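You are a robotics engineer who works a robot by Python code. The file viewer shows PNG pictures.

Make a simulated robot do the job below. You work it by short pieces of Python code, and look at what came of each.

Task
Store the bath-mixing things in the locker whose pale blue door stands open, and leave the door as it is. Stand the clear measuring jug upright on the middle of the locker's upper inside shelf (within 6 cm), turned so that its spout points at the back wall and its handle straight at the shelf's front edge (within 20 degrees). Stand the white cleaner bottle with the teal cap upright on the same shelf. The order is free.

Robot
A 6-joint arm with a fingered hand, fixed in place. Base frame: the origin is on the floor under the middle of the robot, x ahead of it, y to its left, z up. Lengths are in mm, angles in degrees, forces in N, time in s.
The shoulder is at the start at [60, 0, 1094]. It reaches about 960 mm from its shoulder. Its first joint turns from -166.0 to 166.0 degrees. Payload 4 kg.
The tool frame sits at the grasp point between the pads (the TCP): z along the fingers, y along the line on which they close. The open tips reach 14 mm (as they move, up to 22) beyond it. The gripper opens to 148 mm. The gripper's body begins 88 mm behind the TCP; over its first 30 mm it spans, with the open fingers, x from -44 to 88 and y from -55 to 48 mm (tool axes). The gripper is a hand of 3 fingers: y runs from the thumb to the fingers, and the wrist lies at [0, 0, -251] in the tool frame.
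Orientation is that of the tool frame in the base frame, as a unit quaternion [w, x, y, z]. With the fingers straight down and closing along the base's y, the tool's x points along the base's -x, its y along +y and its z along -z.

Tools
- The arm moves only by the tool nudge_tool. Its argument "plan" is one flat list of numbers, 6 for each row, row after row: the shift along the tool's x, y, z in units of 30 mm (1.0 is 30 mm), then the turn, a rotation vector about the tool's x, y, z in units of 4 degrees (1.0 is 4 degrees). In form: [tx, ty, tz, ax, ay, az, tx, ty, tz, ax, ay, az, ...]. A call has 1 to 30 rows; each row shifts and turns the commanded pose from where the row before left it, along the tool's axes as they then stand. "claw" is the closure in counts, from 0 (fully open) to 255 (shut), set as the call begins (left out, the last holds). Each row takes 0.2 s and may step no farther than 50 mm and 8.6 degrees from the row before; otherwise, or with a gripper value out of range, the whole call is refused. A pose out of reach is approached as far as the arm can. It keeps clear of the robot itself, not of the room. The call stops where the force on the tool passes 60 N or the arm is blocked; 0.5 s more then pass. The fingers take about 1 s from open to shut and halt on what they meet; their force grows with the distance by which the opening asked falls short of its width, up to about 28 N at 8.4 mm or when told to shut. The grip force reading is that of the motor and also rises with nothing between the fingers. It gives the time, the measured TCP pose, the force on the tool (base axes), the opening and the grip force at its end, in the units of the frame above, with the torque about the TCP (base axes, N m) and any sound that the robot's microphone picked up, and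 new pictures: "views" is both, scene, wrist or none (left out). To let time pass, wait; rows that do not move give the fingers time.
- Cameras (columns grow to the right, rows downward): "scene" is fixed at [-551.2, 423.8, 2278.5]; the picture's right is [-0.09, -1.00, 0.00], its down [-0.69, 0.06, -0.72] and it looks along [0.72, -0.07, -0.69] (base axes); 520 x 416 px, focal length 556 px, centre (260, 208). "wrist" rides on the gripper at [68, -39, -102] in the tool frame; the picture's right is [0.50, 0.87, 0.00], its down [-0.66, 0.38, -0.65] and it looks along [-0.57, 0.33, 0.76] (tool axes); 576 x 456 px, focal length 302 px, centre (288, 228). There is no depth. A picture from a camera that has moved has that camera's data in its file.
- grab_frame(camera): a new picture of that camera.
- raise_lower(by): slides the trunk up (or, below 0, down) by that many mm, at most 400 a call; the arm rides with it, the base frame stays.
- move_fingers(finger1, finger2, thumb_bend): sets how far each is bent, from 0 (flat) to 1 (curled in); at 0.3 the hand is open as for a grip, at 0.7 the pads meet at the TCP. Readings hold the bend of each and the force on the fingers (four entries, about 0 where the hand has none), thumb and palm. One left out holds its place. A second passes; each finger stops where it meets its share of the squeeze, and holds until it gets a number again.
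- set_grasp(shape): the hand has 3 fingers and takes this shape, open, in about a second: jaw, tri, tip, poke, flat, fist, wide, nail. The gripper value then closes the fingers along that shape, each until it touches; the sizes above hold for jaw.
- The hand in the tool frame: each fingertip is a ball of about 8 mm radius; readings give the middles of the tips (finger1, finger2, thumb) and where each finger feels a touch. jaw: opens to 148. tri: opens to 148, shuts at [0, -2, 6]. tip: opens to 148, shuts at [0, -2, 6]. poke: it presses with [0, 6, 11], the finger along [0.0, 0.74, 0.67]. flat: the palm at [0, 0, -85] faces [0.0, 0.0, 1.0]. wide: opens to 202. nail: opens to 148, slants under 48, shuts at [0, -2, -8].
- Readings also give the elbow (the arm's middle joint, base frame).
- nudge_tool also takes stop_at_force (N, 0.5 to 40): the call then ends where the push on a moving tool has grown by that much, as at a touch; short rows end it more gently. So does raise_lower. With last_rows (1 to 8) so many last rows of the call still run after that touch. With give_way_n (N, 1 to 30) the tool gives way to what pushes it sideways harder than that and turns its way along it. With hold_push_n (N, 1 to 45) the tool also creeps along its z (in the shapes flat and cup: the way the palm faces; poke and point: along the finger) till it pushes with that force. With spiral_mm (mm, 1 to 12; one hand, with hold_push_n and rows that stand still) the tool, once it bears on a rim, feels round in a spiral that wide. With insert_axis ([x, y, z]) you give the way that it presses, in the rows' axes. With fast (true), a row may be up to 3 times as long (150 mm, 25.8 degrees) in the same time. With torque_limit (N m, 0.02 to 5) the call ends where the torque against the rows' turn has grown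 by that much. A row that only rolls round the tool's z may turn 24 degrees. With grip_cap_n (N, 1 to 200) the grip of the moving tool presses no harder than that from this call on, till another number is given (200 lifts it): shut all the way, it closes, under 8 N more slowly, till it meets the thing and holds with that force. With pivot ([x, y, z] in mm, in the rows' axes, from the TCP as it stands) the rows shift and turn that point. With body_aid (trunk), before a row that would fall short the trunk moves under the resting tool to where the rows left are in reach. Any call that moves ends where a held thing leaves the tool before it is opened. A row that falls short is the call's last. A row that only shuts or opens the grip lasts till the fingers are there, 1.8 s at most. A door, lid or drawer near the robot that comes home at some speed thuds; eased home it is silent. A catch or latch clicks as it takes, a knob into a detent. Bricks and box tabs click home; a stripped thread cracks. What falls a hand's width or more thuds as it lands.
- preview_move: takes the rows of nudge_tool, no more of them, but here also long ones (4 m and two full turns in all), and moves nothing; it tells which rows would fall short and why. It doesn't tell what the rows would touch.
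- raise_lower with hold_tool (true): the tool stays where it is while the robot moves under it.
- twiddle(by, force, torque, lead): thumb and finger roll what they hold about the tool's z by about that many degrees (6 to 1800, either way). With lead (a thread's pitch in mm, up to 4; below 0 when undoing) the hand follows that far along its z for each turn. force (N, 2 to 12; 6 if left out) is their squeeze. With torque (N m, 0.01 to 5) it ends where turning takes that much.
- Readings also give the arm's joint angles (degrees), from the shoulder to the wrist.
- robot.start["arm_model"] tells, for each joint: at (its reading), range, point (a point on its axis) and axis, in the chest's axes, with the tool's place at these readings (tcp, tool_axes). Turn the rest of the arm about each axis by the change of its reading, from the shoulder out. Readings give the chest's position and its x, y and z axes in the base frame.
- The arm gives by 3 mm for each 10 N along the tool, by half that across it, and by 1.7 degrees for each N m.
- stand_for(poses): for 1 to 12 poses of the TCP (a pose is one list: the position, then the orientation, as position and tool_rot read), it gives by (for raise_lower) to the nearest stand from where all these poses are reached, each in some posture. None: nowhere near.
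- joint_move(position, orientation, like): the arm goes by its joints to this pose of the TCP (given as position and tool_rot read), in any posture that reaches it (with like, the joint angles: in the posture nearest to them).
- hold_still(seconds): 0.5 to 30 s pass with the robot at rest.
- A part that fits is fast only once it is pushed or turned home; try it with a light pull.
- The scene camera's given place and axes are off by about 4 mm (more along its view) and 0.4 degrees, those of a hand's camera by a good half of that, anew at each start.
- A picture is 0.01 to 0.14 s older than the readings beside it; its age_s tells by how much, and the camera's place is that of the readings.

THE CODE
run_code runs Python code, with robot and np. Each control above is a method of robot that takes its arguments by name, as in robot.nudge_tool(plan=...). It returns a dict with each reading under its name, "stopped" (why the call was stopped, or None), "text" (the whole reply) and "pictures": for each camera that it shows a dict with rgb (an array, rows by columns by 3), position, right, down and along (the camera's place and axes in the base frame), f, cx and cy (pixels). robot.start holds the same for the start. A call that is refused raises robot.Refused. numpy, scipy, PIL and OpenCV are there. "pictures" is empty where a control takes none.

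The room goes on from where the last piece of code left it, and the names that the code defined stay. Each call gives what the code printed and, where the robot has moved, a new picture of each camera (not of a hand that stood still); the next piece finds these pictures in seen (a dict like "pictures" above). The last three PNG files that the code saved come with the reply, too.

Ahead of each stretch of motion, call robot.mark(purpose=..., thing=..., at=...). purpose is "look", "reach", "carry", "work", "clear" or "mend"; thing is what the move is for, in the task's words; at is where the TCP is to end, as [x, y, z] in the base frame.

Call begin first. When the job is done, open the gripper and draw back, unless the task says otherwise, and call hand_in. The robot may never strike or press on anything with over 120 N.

Request:
begin()

```text
The code runs in /workdir/runs/start0.
t: 0.0
position: [334.1, -72.9, 1240.4]
tool_rot: [0.0, -0.001, 1.0, 0.0]
force: [0.4, 0.5, -0.2]
wrist_torque: [0.02, -0.02, 0.0]
finger_gap: 147.8
grasp_force: 0.0
shape: jaw
bend: [0.3, 0.3, 0.3]
finger forces: [0.0, 0.0, 0.0, 0.0, 0.0, 0.1]
fingertips: [[71.1, 40.4, 6.5], [-70.8, 40.2, 5.6], [0.1, -82.4, 6.2]]
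joint angles: [15.0, -10.0, 0.0, 106.0, -31.3, 101.2, -136.3]
elbow: [32.8, 9.0, 1486.3]
trunk travel left (down, up): [-525.0, 65.0]
chest position: [-0.0, 1.3, 1094.9]
chest axes: [[1.0, 0.0, 0.0002], [0.0, 1.0, -0.0003], [-0.0002, 0.0003, 1.0]]
at 0 s; pictures: scene, wrist
```

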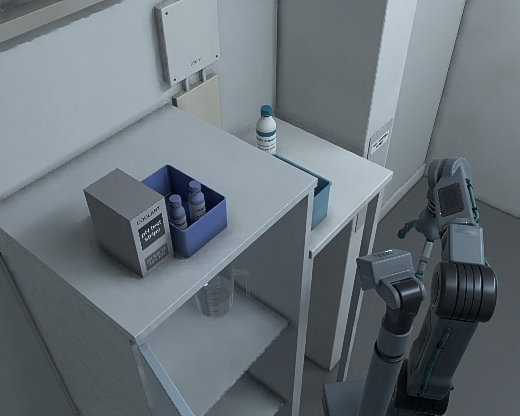

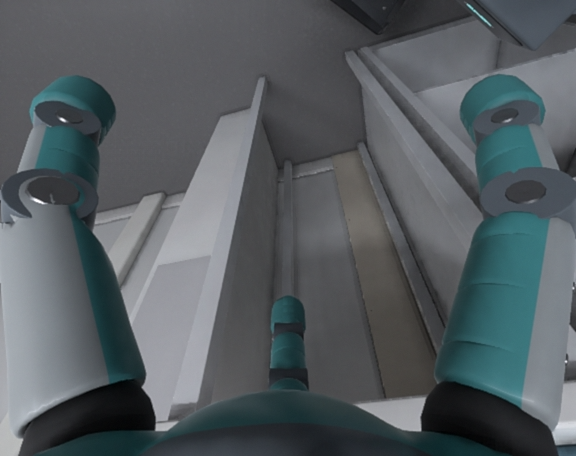

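```python
from PIL import Image
import json
s=robot.start
for k,v in s.items():
    if k not in('pictures',): print(k, v)
for c,p in s['pictures'].items():
    print(c,{k:v for k,v in p.items() if k!='rgb'})
im=Image.fromarray(s['pictures']['scene']['rgb'])
im.resize((1560,1248),Image.LANCZOS).save('scene0.png')
im.crop((130,220,330,416)).resize((1200,1176),Image.BICUBIC).save('c1.png')
im.crop((220,80,420,280)).resize((1200,1200),Image.BICUBIC).save('c2.png')
```

```text
stopped None
text t: 0.0
position: [334.1, -72.9, 1240.4]
tool_rot: [0.0, -0.001, 1.0, 0.0]
force: [0.4, 0.5, -0.2]
wrist_torque: [0.02, -0.02, 0.0]
finger_gap: 147.8
grasp_force: 0.0
shape: jaw
bend: [0.3, 0.3, 0.3]
finger forces: [0.0, 0.0, 0.0, 0.0, 0.0, 0.1]
fingertips: [[71.1, 40.4, 6.5], [-70.8, 40.2, 5.6], [0.1, -82.4, 6.2]]
joint angles: [15.0, -10.0, 0.0, 106.0, -31.3, 101.2, -136.3]
elbow: [32.8, 9.0, 1486.3]
trunk travel left (down, up): [-525.0, 65.0]
chest position: [-0.0, 1.3, 1094.9]
chest axes: [[1.0, 0.0, 0.0002], [0.0, 1.0, -0.0003], [-0.0002, 0.0003, 1.0]]
t 0.0
position [334.1, -72.9, 1240.4]
tool_rot [0.0, -0.001, 1.0, 0.0]
force [0.4, 0.5, -0.2]
wrist_torque [0.02, -0.02, 0.0]
finger_gap 147.8
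grasp_force 0.0
shape jaw
bend [0.3, 0.3, 0.3]
finger forces [0.0, 0.0, 0.0, 0.0, 0.0, 0.1]
fingertips [[71.1, 40.4, 6.5], [-70.8, 40.2, 5.6], [0.1, -82.4, 6.2]]
joint angles [15.0, -10.0, 0.0, 106.0, -31.3, 101.2, -136.3]
elbow [32.8, 9.0, 1486.3]
trunk travel left (down, up) [-525.0, 65.0]
chest position [-0.0, 1.3, 1094.9]
chest axes [[1.0, 0.0, 0.0002], [0.0, 1.0, -0.0003], [-0.0002, 0.0003, 1.0]]
arm_model {'at': [14.97, -9.98, 0.0, 105.97, -31.34, 101.21, -136.31], 'range': [[-164.0, 164.0], [-84.0, 118.0], [0.0, 0.0], [2.0, 147.0], [-164.0, 164.0], [-164.0, 164.0], [-172.0, 172.0]], 'point': [[60.2, -0.3, -165.5], [60.3, -0.4, 0.5], [40.6, 4.9, 116.4], [30.5, 7.5, 393.2], [130.2, -19.2, 420.2], [333.9, -73.7, 398.0], [333.9, -73.6, 328.0]], 'axis': [[-0.0002, 0.0003, -1.0], [0.2584, 0.966, 0.0003], [0.0, 0.0, 0.0], [0.2584, 0.966, 0.0003], [0.9607, -0.2569, -0.1047], [0.6261, 0.5983, -0.5], [-0.0002, 0.0005, -1.0]], 'slides': [False, False, False, False, False, False, False], 'tcp': [333.8, -73.6, 147.3], 'tool_axes': [[-1.0, 0.0002, 0.0002], [0.0002, 1.0, 0.0005], [-0.0002, 0.0005, -1.0]]}
scene {'position': array([-551.2,  423.8, 2278.5]), 'right': array([-0.0916, -0.9958,  0.    ]), 'down': array([-0.6912,  0.0636, -0.7198]), 'along': array([ 0.7168, -0.0659, -0.6941]), 'f': 556.0, 'cx': 260.0, 'cy': 208.0, 'age_s': 0.097}
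wrist {'position': array([ 264.3, -114.2, 1343.3]), 'right': array([-5.000e-01,  8.661e-01,  4.000e-04]), 'down': array([0.6554, 0.3781, 0.6539]), 'along': array([ 0.5662,  0.3272, -0.7566]), 'f': 301.9, 'cx': 288.0, 'cy': 228.0, 'age_s': 0.099}
at 0 s; pictures: scene0.png, c1.png, c2.png
```

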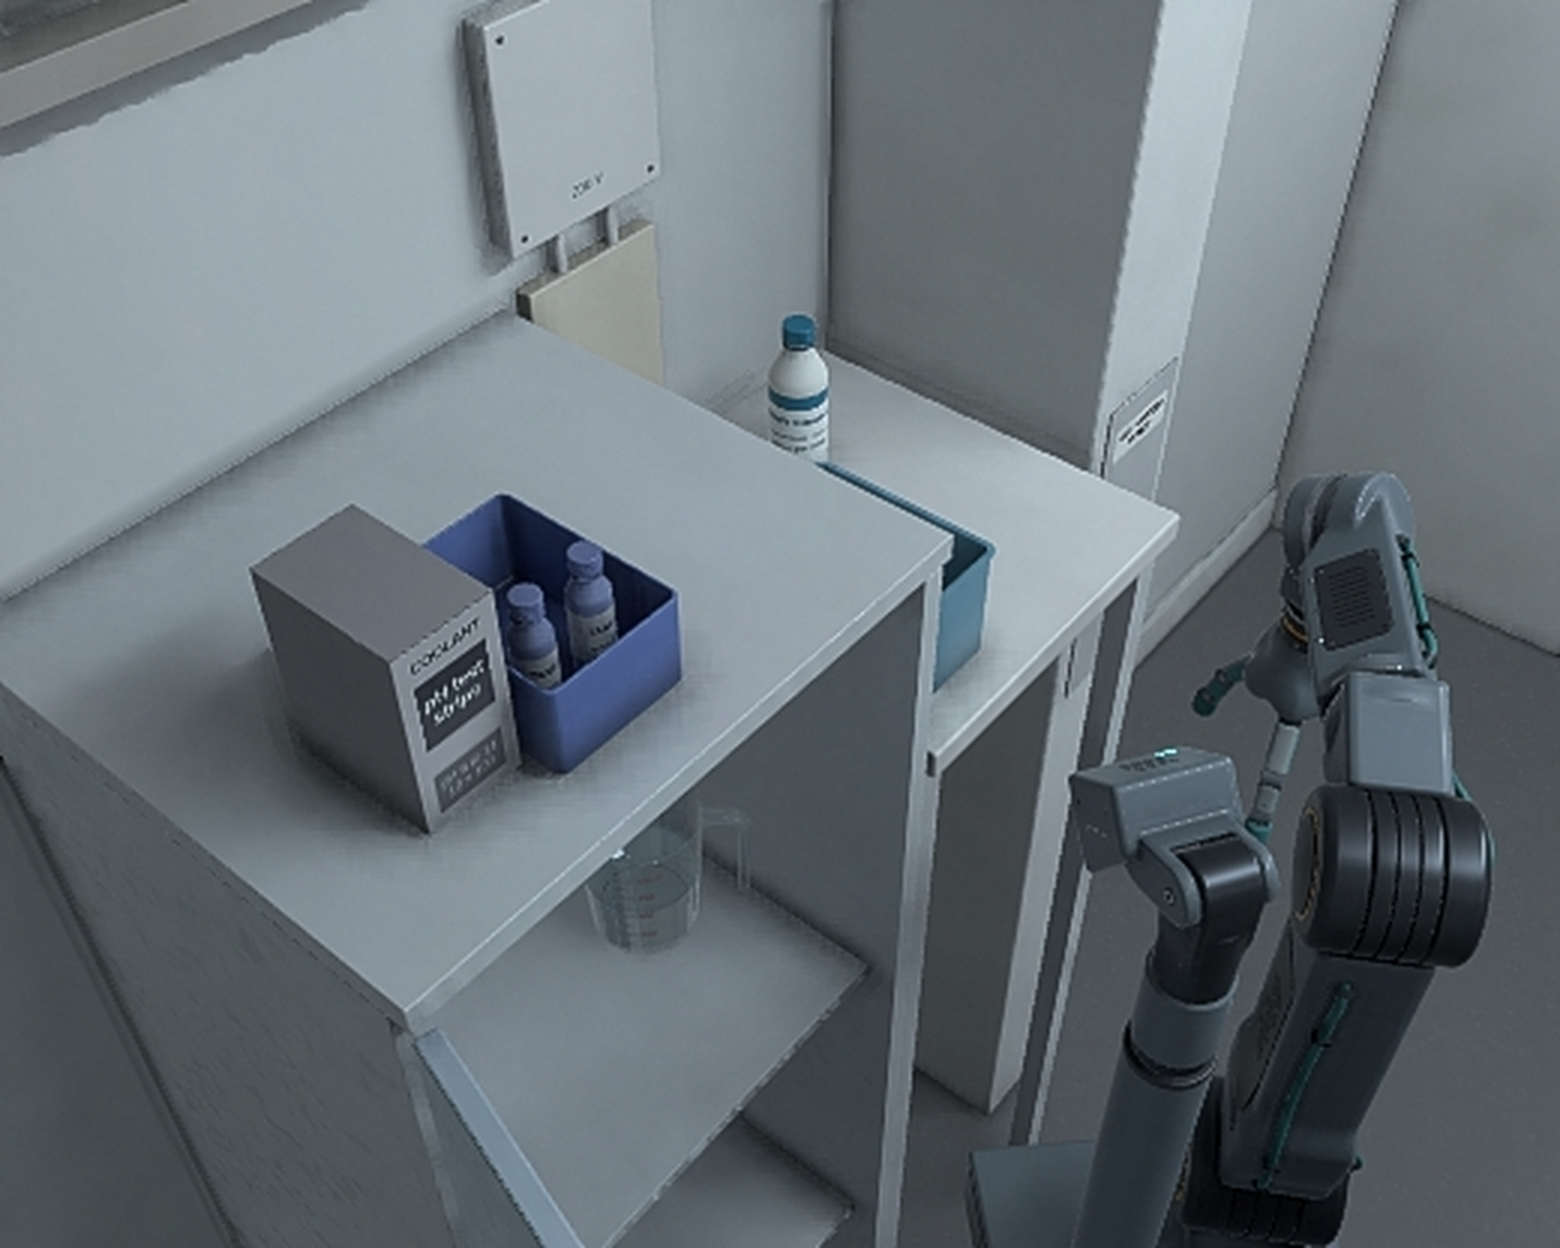

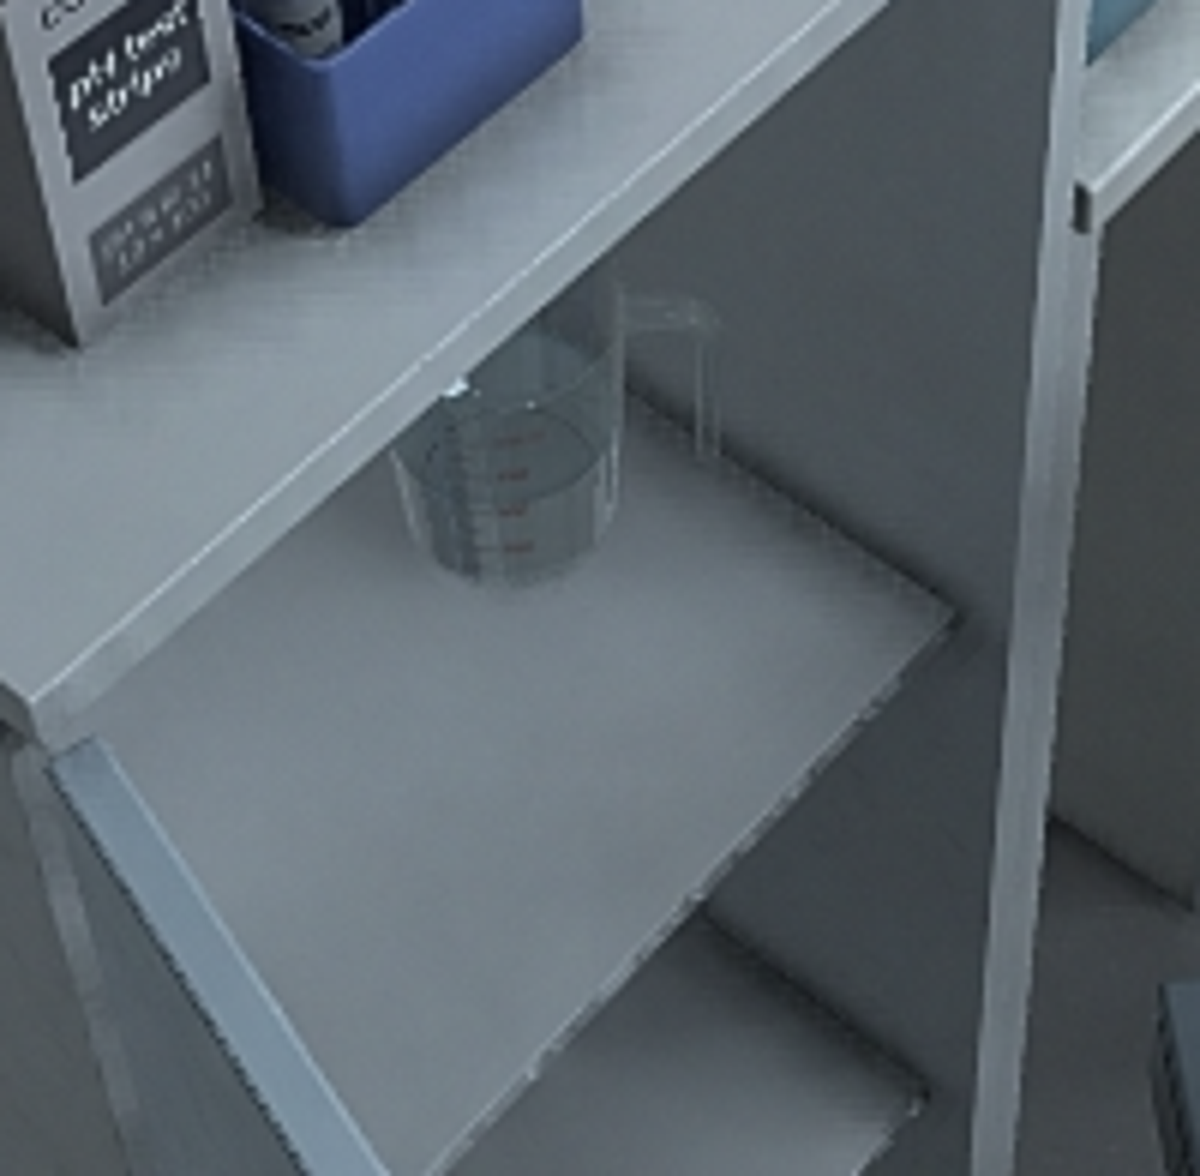

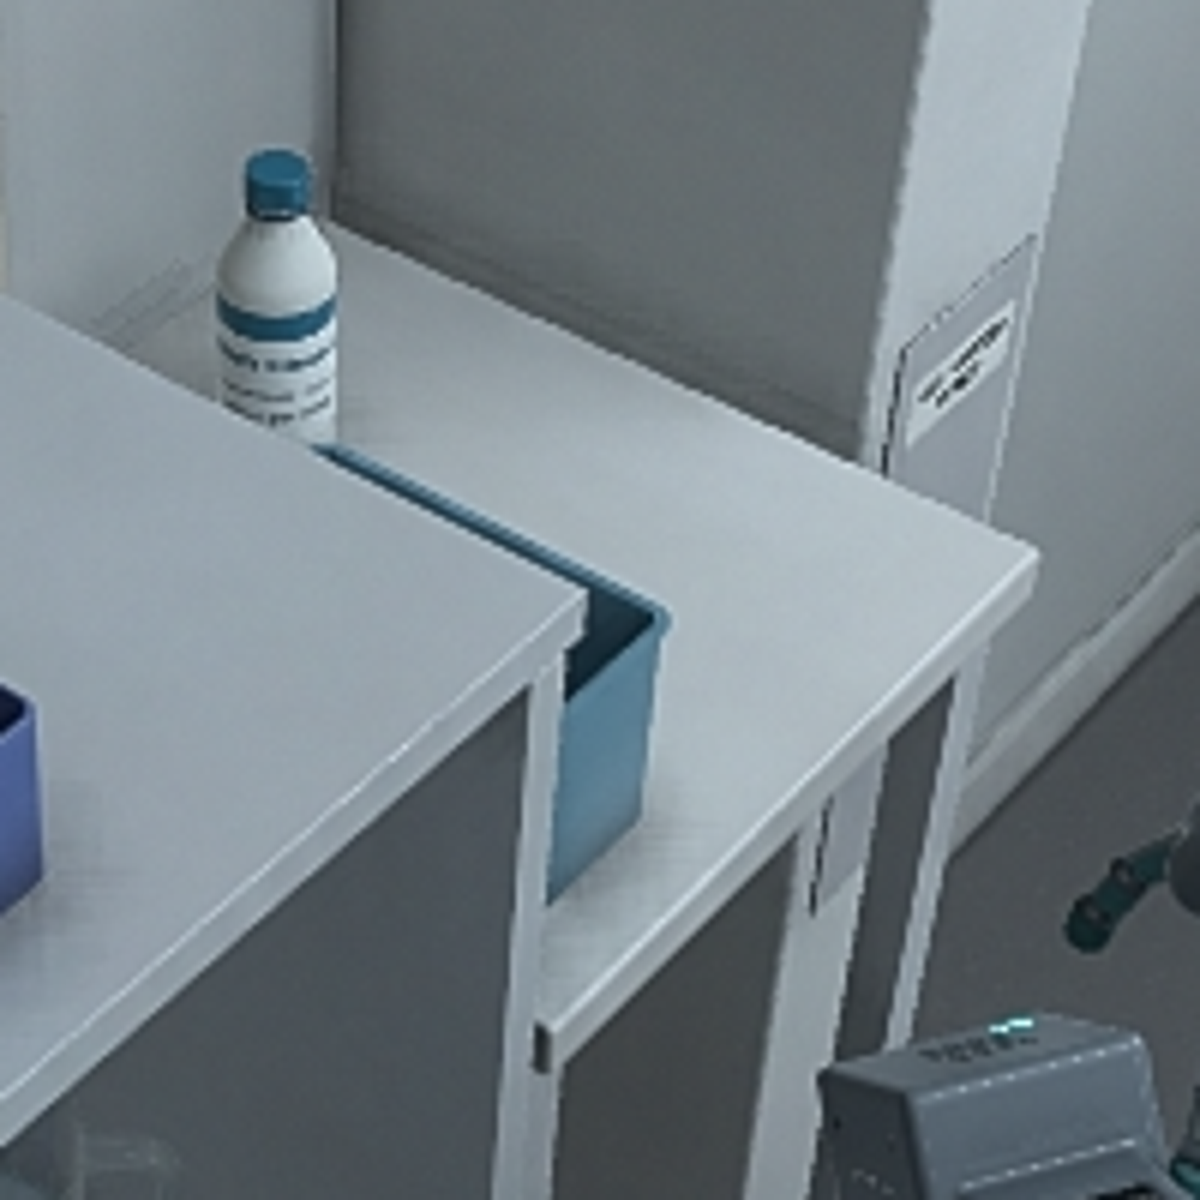

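```python
import cv2
def avg(cam,n=8):
    fr=[robot.grab_frame(camera=cam) for _ in range(n)]
    ps=[f['pictures'][cam] for f in fr]
    p=dict(ps[-1]); p['rgb']=np.mean([q['rgb'].astype(float) for q in ps],0)
    return p
S0=avg('scene',12); W0=avg('wrist',8)
def show(p,box=None,k=3,name='v.png',rot=False,lo=None,hi=None,grid=None):
    a=np.asarray(p['rgb'],float)
    if box is None: box=(0,0,a.shape[1],a.shape[0])
    x0,y0,x1,y1=box
    a=a[y0:y1,x0:x1]
    if lo is None: lo=np.percentile(a,0.3)
    if hi is None: hi=np.percentile(a,99.7)
    a=np.clip((a-lo)/(hi-lo),0,1)*255
    a=cv2.resize(a.astype(np.float32),None,fx=k,fy=k,interpolation=cv2.INTER_CUBIC)
    a=np.ascontiguousarray(np.clip(a,0,255).astype(np.uint8))
    if grid:
        for x in range((x0//grid+1)*grid,x1,grid):
            X=int((x-x0)*k); cv2.line(a,(X,0),(X,8),(255,255,0),1); cv2.putText(a,str(x),(X+2,20),0,0.4,(255,255,0),1)
        for y in range((y0//grid+1)*grid,y1,grid):
            Y=int((y-y0)*k); cv2.line(a,(0,Y),(8,Y),(255,255,0),1); cv2.putText(a,str(y),(10,Y+4),0,0.4,(255,255,0),1)
    if rot: a=a[::-1,::-1]
    Image.fromarray(a).save(name)
    return a
show(W0,k=3,name='w0.png',grid=50)
show(S0,(180,250,270,330),k=14,name='jug.png',grid=10)
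show(S0,(280,300,420,416),k=9,name='low.png',grid=10)
```

```text
at 0 s; pictures: w0.png, jug.png, low.png
```

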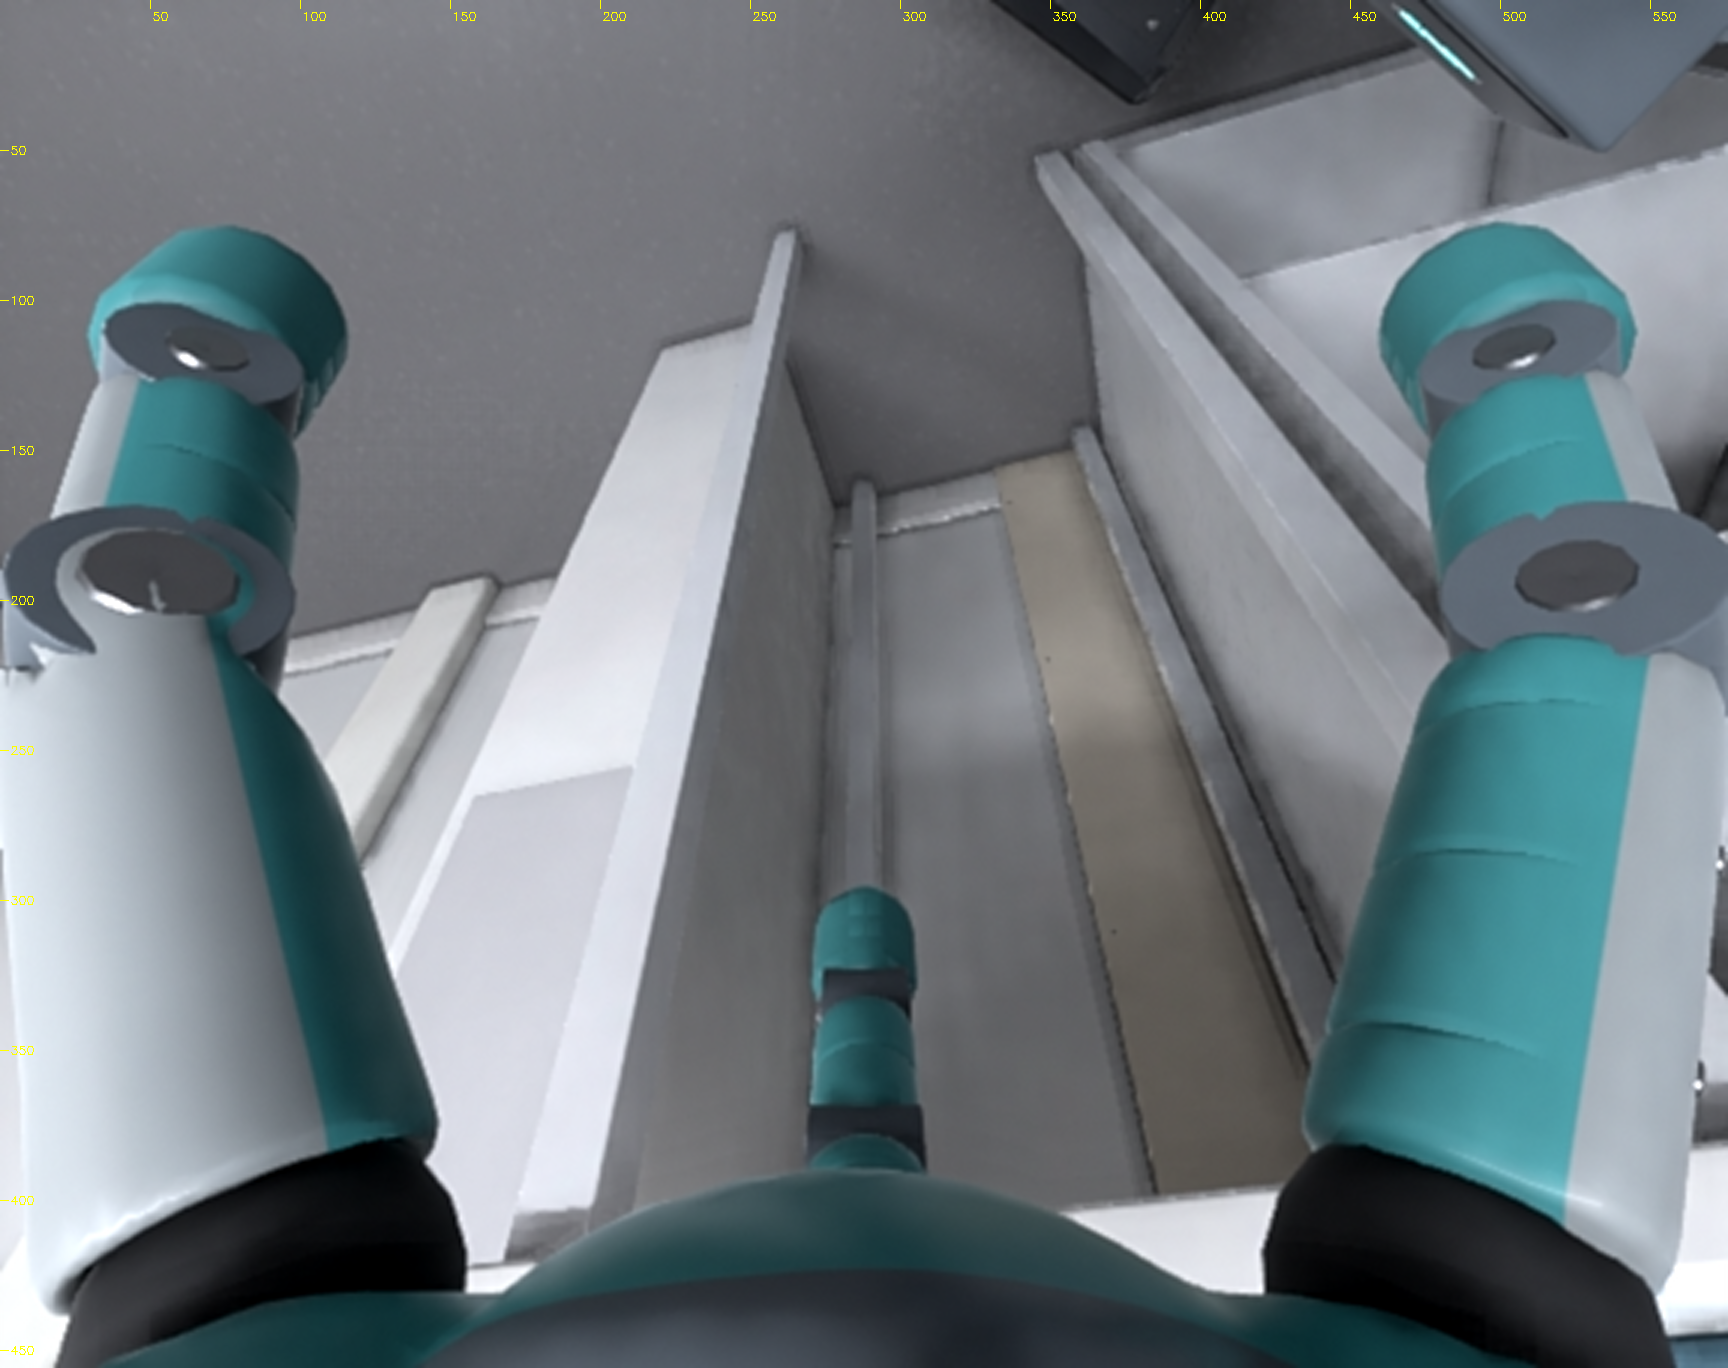

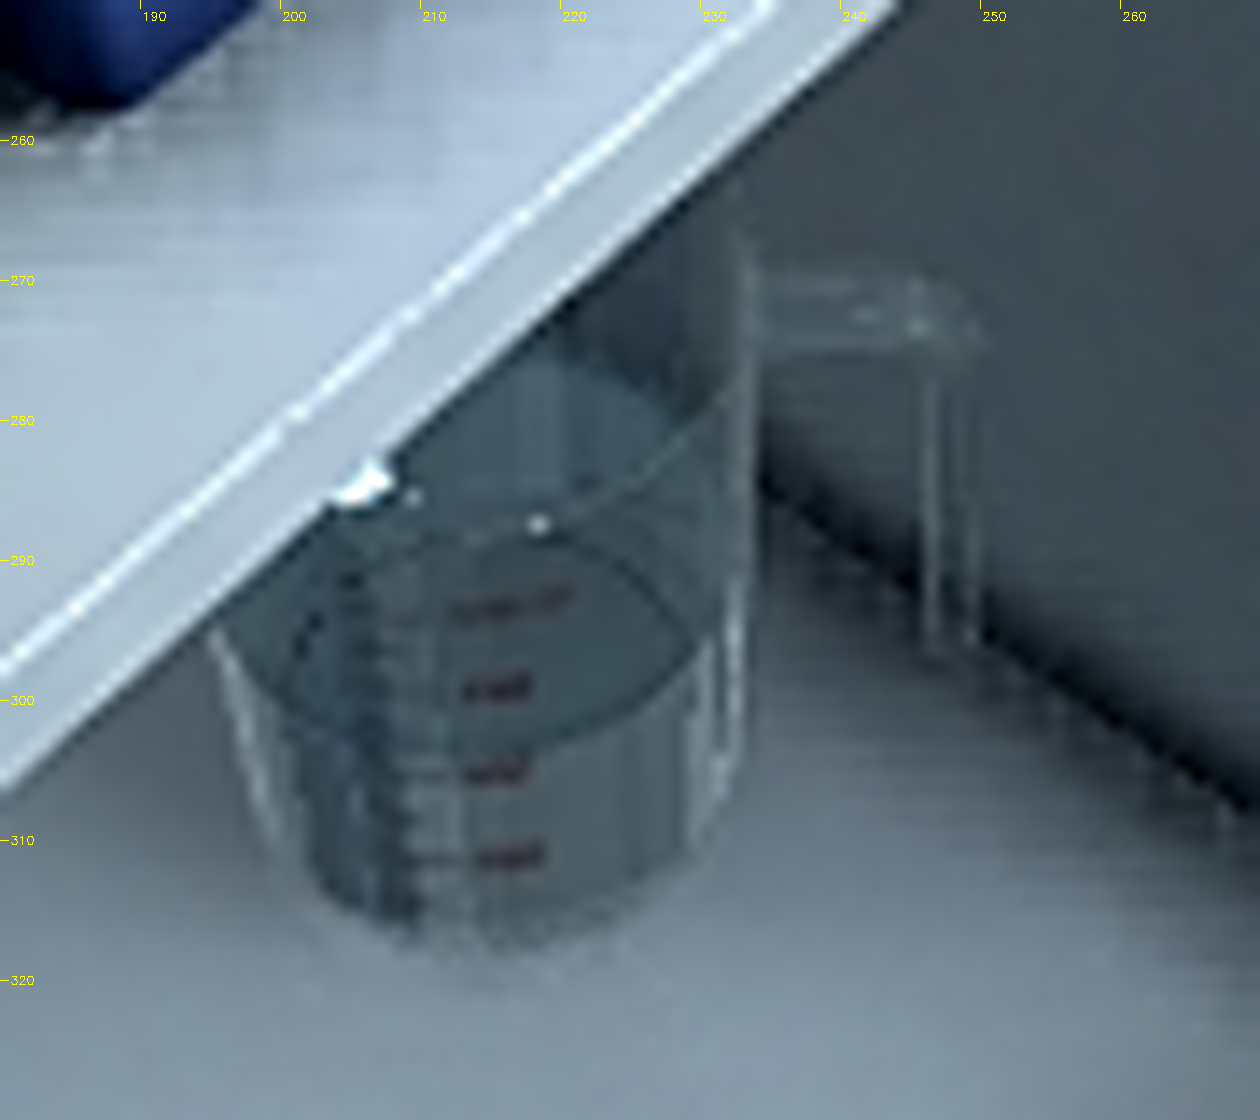

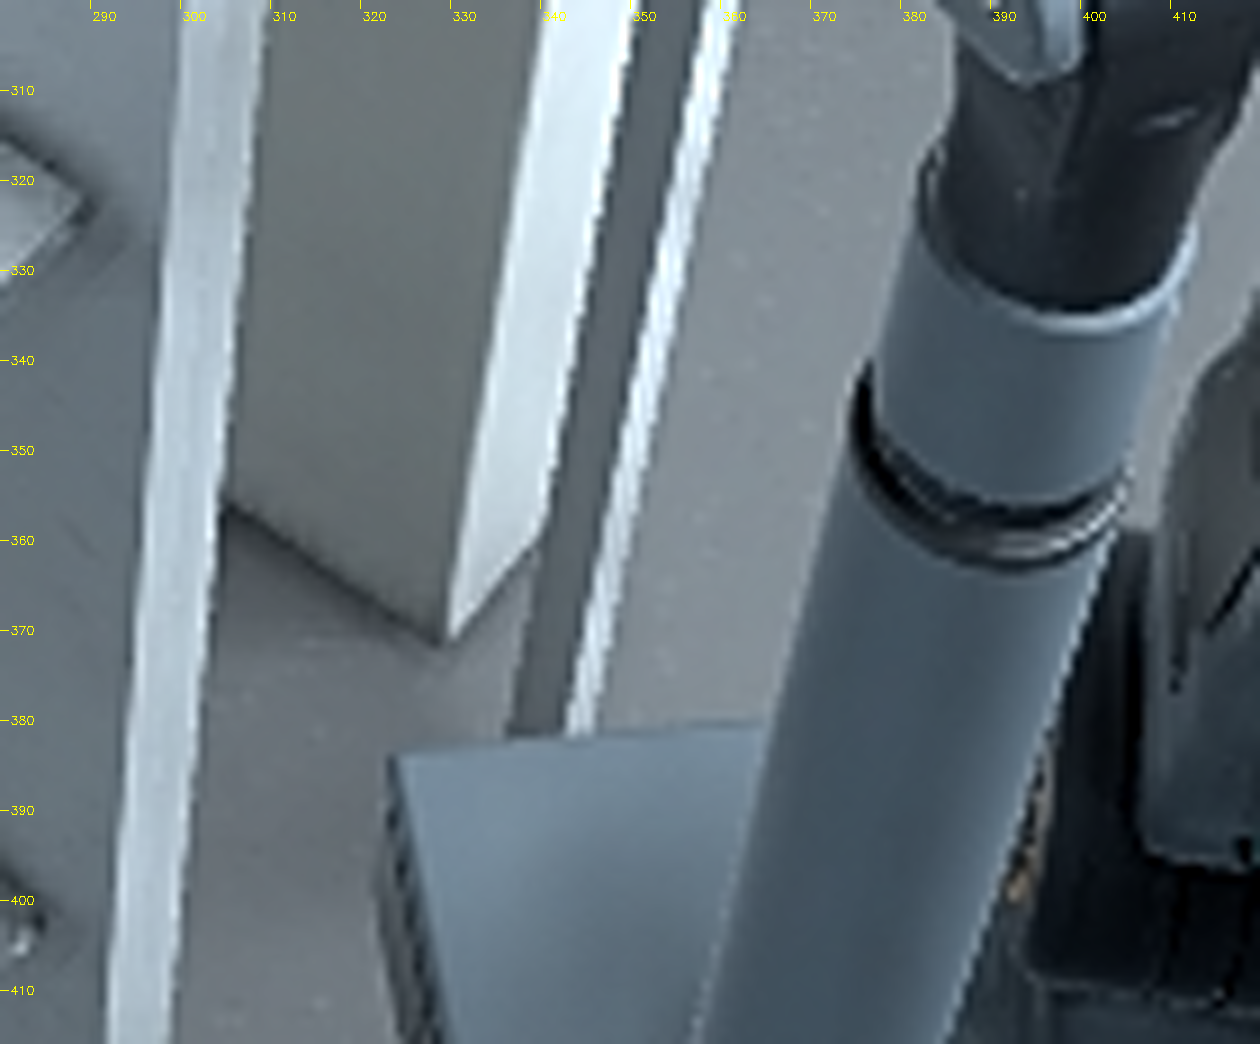

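```python
np.set_printoptions(precision=1,suppress=True)
def ray(p,u,v):
    d=np.array(p['along'])+np.array(p['right'])*(u-p['cx'])/p['f']+np.array(p['down'])*(v-p['cy'])/p['f']
    return np.array(p['position'],float),d/np.linalg.norm(d)
def onz(p,u,v,z):
    o,d=ray(p,u,v); return o+d*(z-o[2])/d[2]
def onpl(p,u,v,p0,n):
    o,d=ray(p,u,v); return o+d*np.dot(np.array(p0)-o,n)/np.dot(d,n)
def proj(p,X):
    X=np.asarray(X,float)-np.array(p['position'])
    z=X@np.array(p['along'])
    return np.stack([p['cx']+p['f']*(X@np.array(p['right']))/z,p['cy']+p['f']*(X@np.array(p['down']))/z],-1)
def tri(obs):
    A=np.zeros((3,3));b=np.zeros(3)
    for p,u,v in obs:
        o,d=ray(p,u,v);M=np.eye(3)-np.outer(d,d);A+=M;b+=M@o
    X=np.linalg.solve(A,b)
    return X,[np.round(proj(p,X)-[u,v],1) for p,u,v in obs]
for n,(u,v) in dict(lockR_out=(1078,146),lockR_in=(1100,141),legFL1=(1036,156),legFL2=(1060,151),legFR1=(778,233),legFR2=(797,229),legBR=(853,483),legBL=(1090,427),pil1=(660,350),pil2=(750,325),wall1=(280,638),wall2=(990,468),lockfront2=(1430,48)).items():
    print(n,onz(W0,u/3,v/3,0))
print('pillar scene',onz(S0,329.5,371.5,0),onz(S0,305,355,0),onz(S0,340,359,0))
for z in (1200,1300,1350,1400):
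    print(z,[onz(S0,u/3,v/3,z) for u,v in((408,1017),(950,537),(510,310),(0,600),(0,680))])
for z in (1000,1050,1100,1150):
    print(z,[onz(S0,u/3,v/3,z) for u,v in((1178,515),(932,755),(826,352))])
```

```text
lockR_out [333.2 246.3   0. ]
lockR_in [314.6 267.3   0. ]
legFL1 [369.6 206.1   0. ]
legFL2 [349.4 229.6   0. ]
legFR1 [620.9 -43.8   0. ]
legFR2 [603.4 -23.6   0. ]
legBR [900.1 232.6   0. ]
legBL [628.6 507.5   0. ]
pil1 [ 852.8 -124.     0. ]
pil2 [752.7 -23.9   0. ]
wall1 [1718.5 -540.1    0. ]
wall2 [765.3 412.1   0. ]
lockfront2 [ 36.1 552.1   0. ]
pillar scene [711.8  -8.    0. ] [805.6  89.7   0. ] [770.2 -67.7   0. ]
1200 [array([ 166. ,  637.5, 1200. ]), array([ 670.1,  143.4, 1200. ]), array([1112.6,  584.7, 1200. ]), array([ 662.7, 1052.9, 1200. ]), array([ 554.6, 1027.3, 1200. ])]
1300 [array([  99.5,  617.7, 1300. ]), array([ 556.9,  169.4, 1300. ]), array([ 958.3,  569.7, 1300. ]), array([ 550.1,  994.6, 1300. ]), array([ 452. ,  971.3, 1300. ])]
1350 [array([  66.3,  607.8, 1350. ]), array([ 500.3,  182.4, 1350. ]), array([ 881.2,  562.3, 1350. ]), array([ 493.9,  965.4, 1350. ]), array([ 400.8,  943.3, 1350. ])]
1400 [array([  33. ,  597.9, 1400. ]), array([ 443.7,  195.4, 1400. ]), array([ 804.1,  554.8, 1400. ]), array([ 437.6,  936.3, 1400. ]), array([ 349.5,  915.4, 1400. ])]
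1000 [array([ 911.2, -184.1, 1000. ]), array([ 563. ,  165.5, 1000. ]), array([1282.1,  193.8, 1000. ])]
1050 [array([ 854. , -160.3, 1050. ]), array([ 519.4,  175.6, 1050. ]), array([1210.4,  202.8, 1050. ])]
1100 [array([ 796.8, -136.5, 1100. ]), array([ 475.9,  185.7, 1100. ]), array([1138.7,  211.8, 1100. ])]
1150 [array([ 739.6, -112.8, 1150. ]), array([ 432.3,  195.8, 1150. ]), array([1067. ,  220.8, 1150. ])]
at 0 s; pictures: none, as the robot has not moved
```

```python
A=np.array([1,1,0])/2**.5; B=np.array([-1,1,0])/2**.5; Z=np.array([0,0,1.])
F=np.stack([A,B,Z],1)
def ab(X): return np.asarray(X,float)@F
def xyz(a,b,z): return F@np.array([a,b,z],float)
def ona(p,u,v,a): return ab(onpl(p,u,v,A*a,A))
def onb(p,u,v,b): return ab(onpl(p,u,v,B*b,B))
for n,(u,v) in dict(lockR_out=(1078,146),lockR_in=(1100,141),legFL1=(1036,156),legFL2=(1060,151),legFR1=(778,233),legFR2=(797,229),legBR=(853,483),legBL=(1090,427),pil1=(660,350),pil2=(750,325),wall1=(280,638),wall2=(990,468),lockfront2=(1430,48)).items():
    print(n,ab(onz(W0,u/3,v/3,0)))
print('pillar scene',ab(onz(S0,329.5,371.5,0)),ab(onz(S0,305,355,0)),ab(onz(S0,340,359,0)))
for z in (1450,1475,1500,1525):
    print(z,[ab(onz(S0,u/3,v/3,z)) for u,v in((408,1017),(950,537),(510,310),(0,600),(0,680))])
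for z in (1200,1225,1250,1275):
    print(z,[ab(onz(S0,u/3,v/3,z)) for u,v in((1178,515),(932,755),(826,352))])
print('side front edges',[ona(S0,u,v,410) for u,v in((300,300),(309.5,300),(291.7,415),(298.5,415),(308,196),(313.5,190))])
print('table edge wrist',[ona(W0,u/3,v/3,a) for a in (390,400) for u,v in((1100,1208),(1280,1185),(1700,1150),(1700,1260),(1700,1290),(480,1265))])
for b in(-60,-45,-30): print('shelf corner',onb(S0,290,322.7,b),onb(S0,284.5,402,b))
print(ab(robot.start['position']), ab(S0['position']), ab([60,0,1094]))
show(S0,(270,150,410,290),k=9,name='a.png',grid=10)
show(W0,(330,0,576,130),k=6,name='b.png',grid=10)
show(W0,(400,330,576,456),k=7,name='c.png',grid=10)
```

```text
lockR_out [409.8 -61.5   0. ]
lockR_in [411.5 -33.4   0. ]
legFL1 [ 407.  -115.6    0. ]
legFL2 [409.4 -84.7   0. ]
legFR1 [ 408.1 -470.1    0. ]
legFR2 [ 410.  -443.4    0. ]
legBR [ 800.9 -472.     0. ]
legBL [803.4 -85.6   0. ]
pil1 [ 515.3 -690.7    0. ]
pil2 [ 515.4 -549.1    0. ]
wall1 [  833.3 -1597.1     0. ]
wall2 [ 832.6 -249.8    0. ]
lockfront2 [415.9 364.9   0. ]
pillar scene [ 497.7 -509.     0. ] [ 633.1 -506.2    0. ] [ 496.7 -592.5    0. ]
1450 [array([ 415.6,  415.9, 1450. ]), array([ 421. , -126.3, 1450. ]), array([ 901.1, -127. , 1450. ]), array([ 911. ,  371.8, 1450. ]), array([ 838.4,  416.6, 1450. ])]
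1475 [array([ 400.4,  424.2, 1475. ]), array([ 405.6, -101.7, 1475. ]), array([ 871.2, -102.3, 1475. ]), array([ 880.8,  381.4, 1475. ]), array([ 810.3,  424.8, 1475. ])]
1500 [array([ 385.1,  432.4, 1500. ]), array([ 390.2,  -77.1, 1500. ]), array([ 841.2,  -77.7, 1500. ]), array([ 850.6,  391. , 1500. ]), array([ 782.3,  433. , 1500. ])]
1525 [array([ 369.8,  440.7, 1525. ]), array([ 374.8,  -52.5, 1525. ]), array([ 811.3,  -53.1, 1525. ]), array([ 820.4,  400.5, 1525. ]), array([ 754.3,  441.3, 1525. ])]
1200 [array([ 419.6, -545.5, 1200. ]), array([ 420.5, -129.3, 1200. ]), array([ 866.3, -541.3, 1200. ])]
1225 [array([ 407.8, -516.8, 1225. ]), array([ 408.6, -110.3, 1225. ]), array([ 844.1, -512.8, 1225. ])]
1250 [array([ 396. , -488.2, 1250. ]), array([ 396.8,  -91.3, 1250. ]), array([ 822. , -484.2, 1250. ])]
1275 [array([ 384.1, -459.6, 1275. ]), array([ 385. ,  -72.3, 1275. ]), array([ 799.8, -455.7, 1275. ])]
side front edges [array([ 410. ,  -81.6, 1051.8]), array([ 410. , -130.6, 1001.1]), array([410. , -89.4, 363.2]), array([ 410. , -135.8,  288.7]), array([ 410. ,  -79.3, 1437.4]), array([ 410. ,  -99.8, 1441.2])]
table edge wrist [array([ 390. , -275.4, 1247.6]), array([ 390. , -226.8, 1246.3]), array([ 390. , -126.1, 1247.7]), array([ 390. , -140.5, 1271. ]), array([ 390. , -144.2, 1276.8]), array([ 390. , -469.4, 1246.7]), array([ 400. , -275.7, 1244.3]), array([ 400. , -225.3, 1242.9]), array([ 400. , -121.1, 1244.3]), array([ 400. , -136.1, 1268.4]), array([ 400. , -139.8, 1274.4]), array([ 400. , -476.5, 1243.3])]
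shelf corner [423.1 -60.  957. ] [424.6 -60.  486.9]
shelf corner [412.8 -45.  983.5] [414.3 -45.  522.7]
shelf corner [ 402.6  -30.  1009.9] [404.  -30.  558.6]
[ 184.7 -287.8 1240.4] [ -90.1  689.4 2278.5] [  42.4  -42.4 1094. ]
at 0 s; pictures: a.png, b.png, c.png
```

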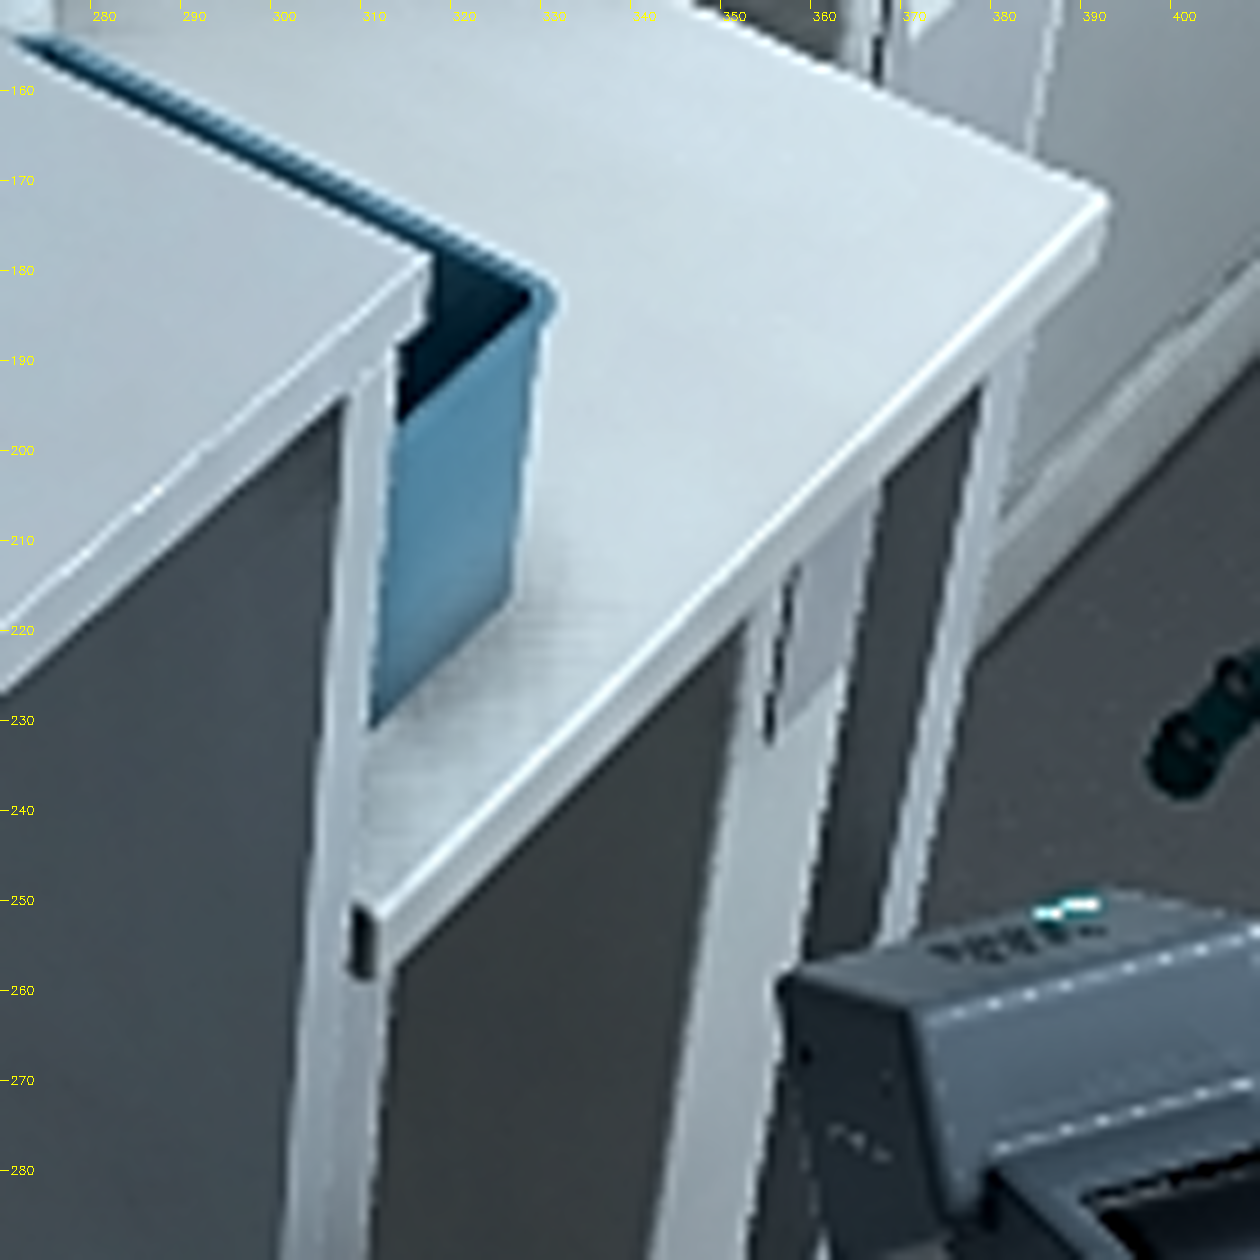

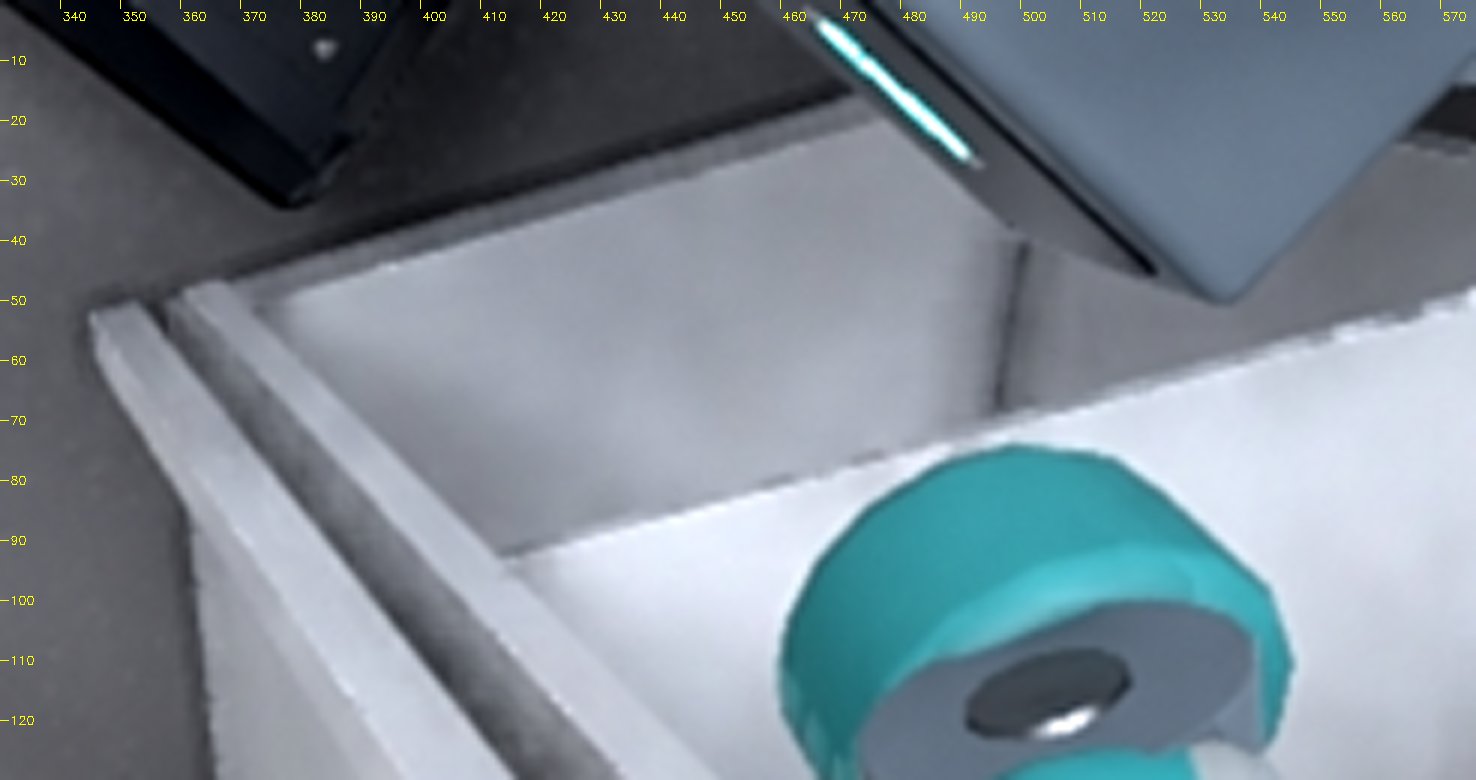

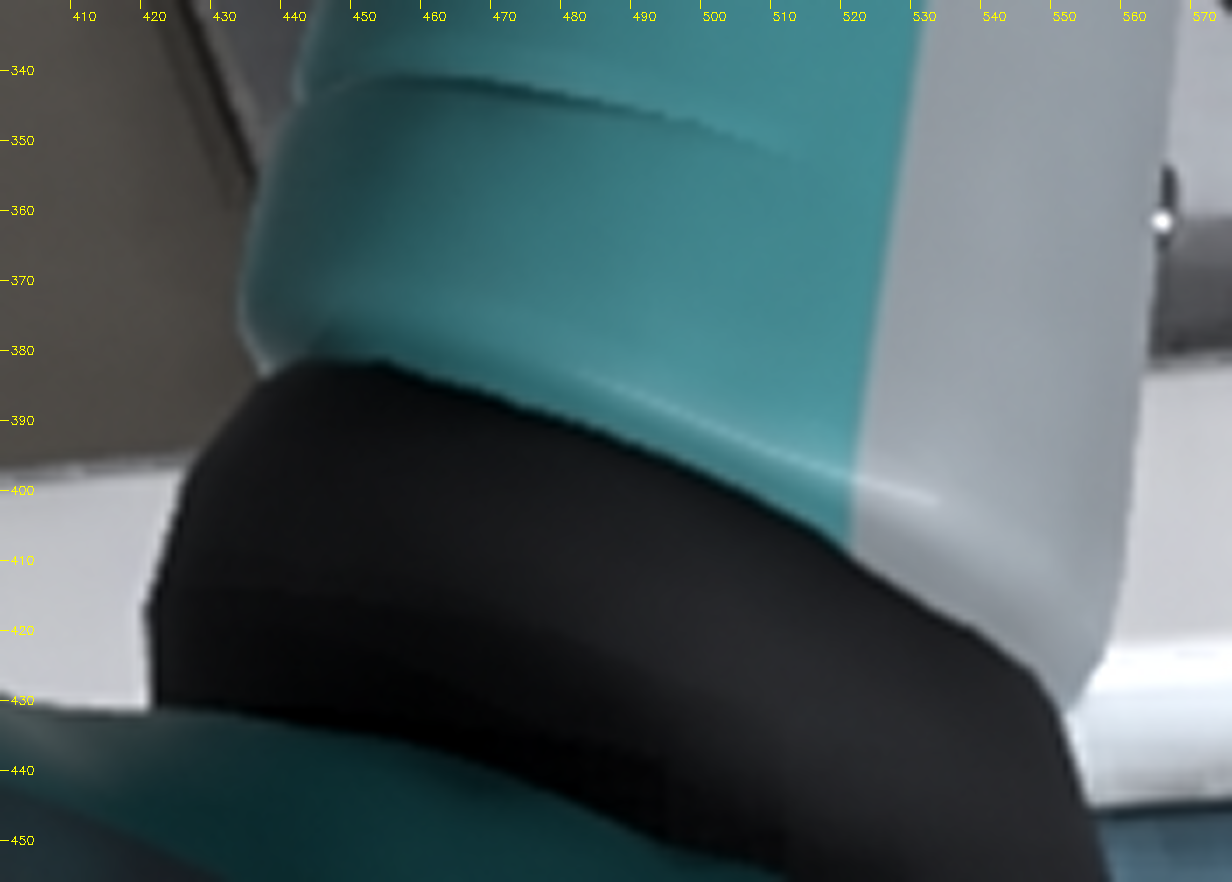

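```python
show(S0,(110,310,230,416),k=10,name='a.png',grid=10)
show(S0,(235,90,315,170),k=14,name='b.png',grid=10)
show(W0,(200,60,380,200),k=8,name='c.png',grid=10)
```

```text
at 0 s; pictures: a.png, b.png, c.png
```

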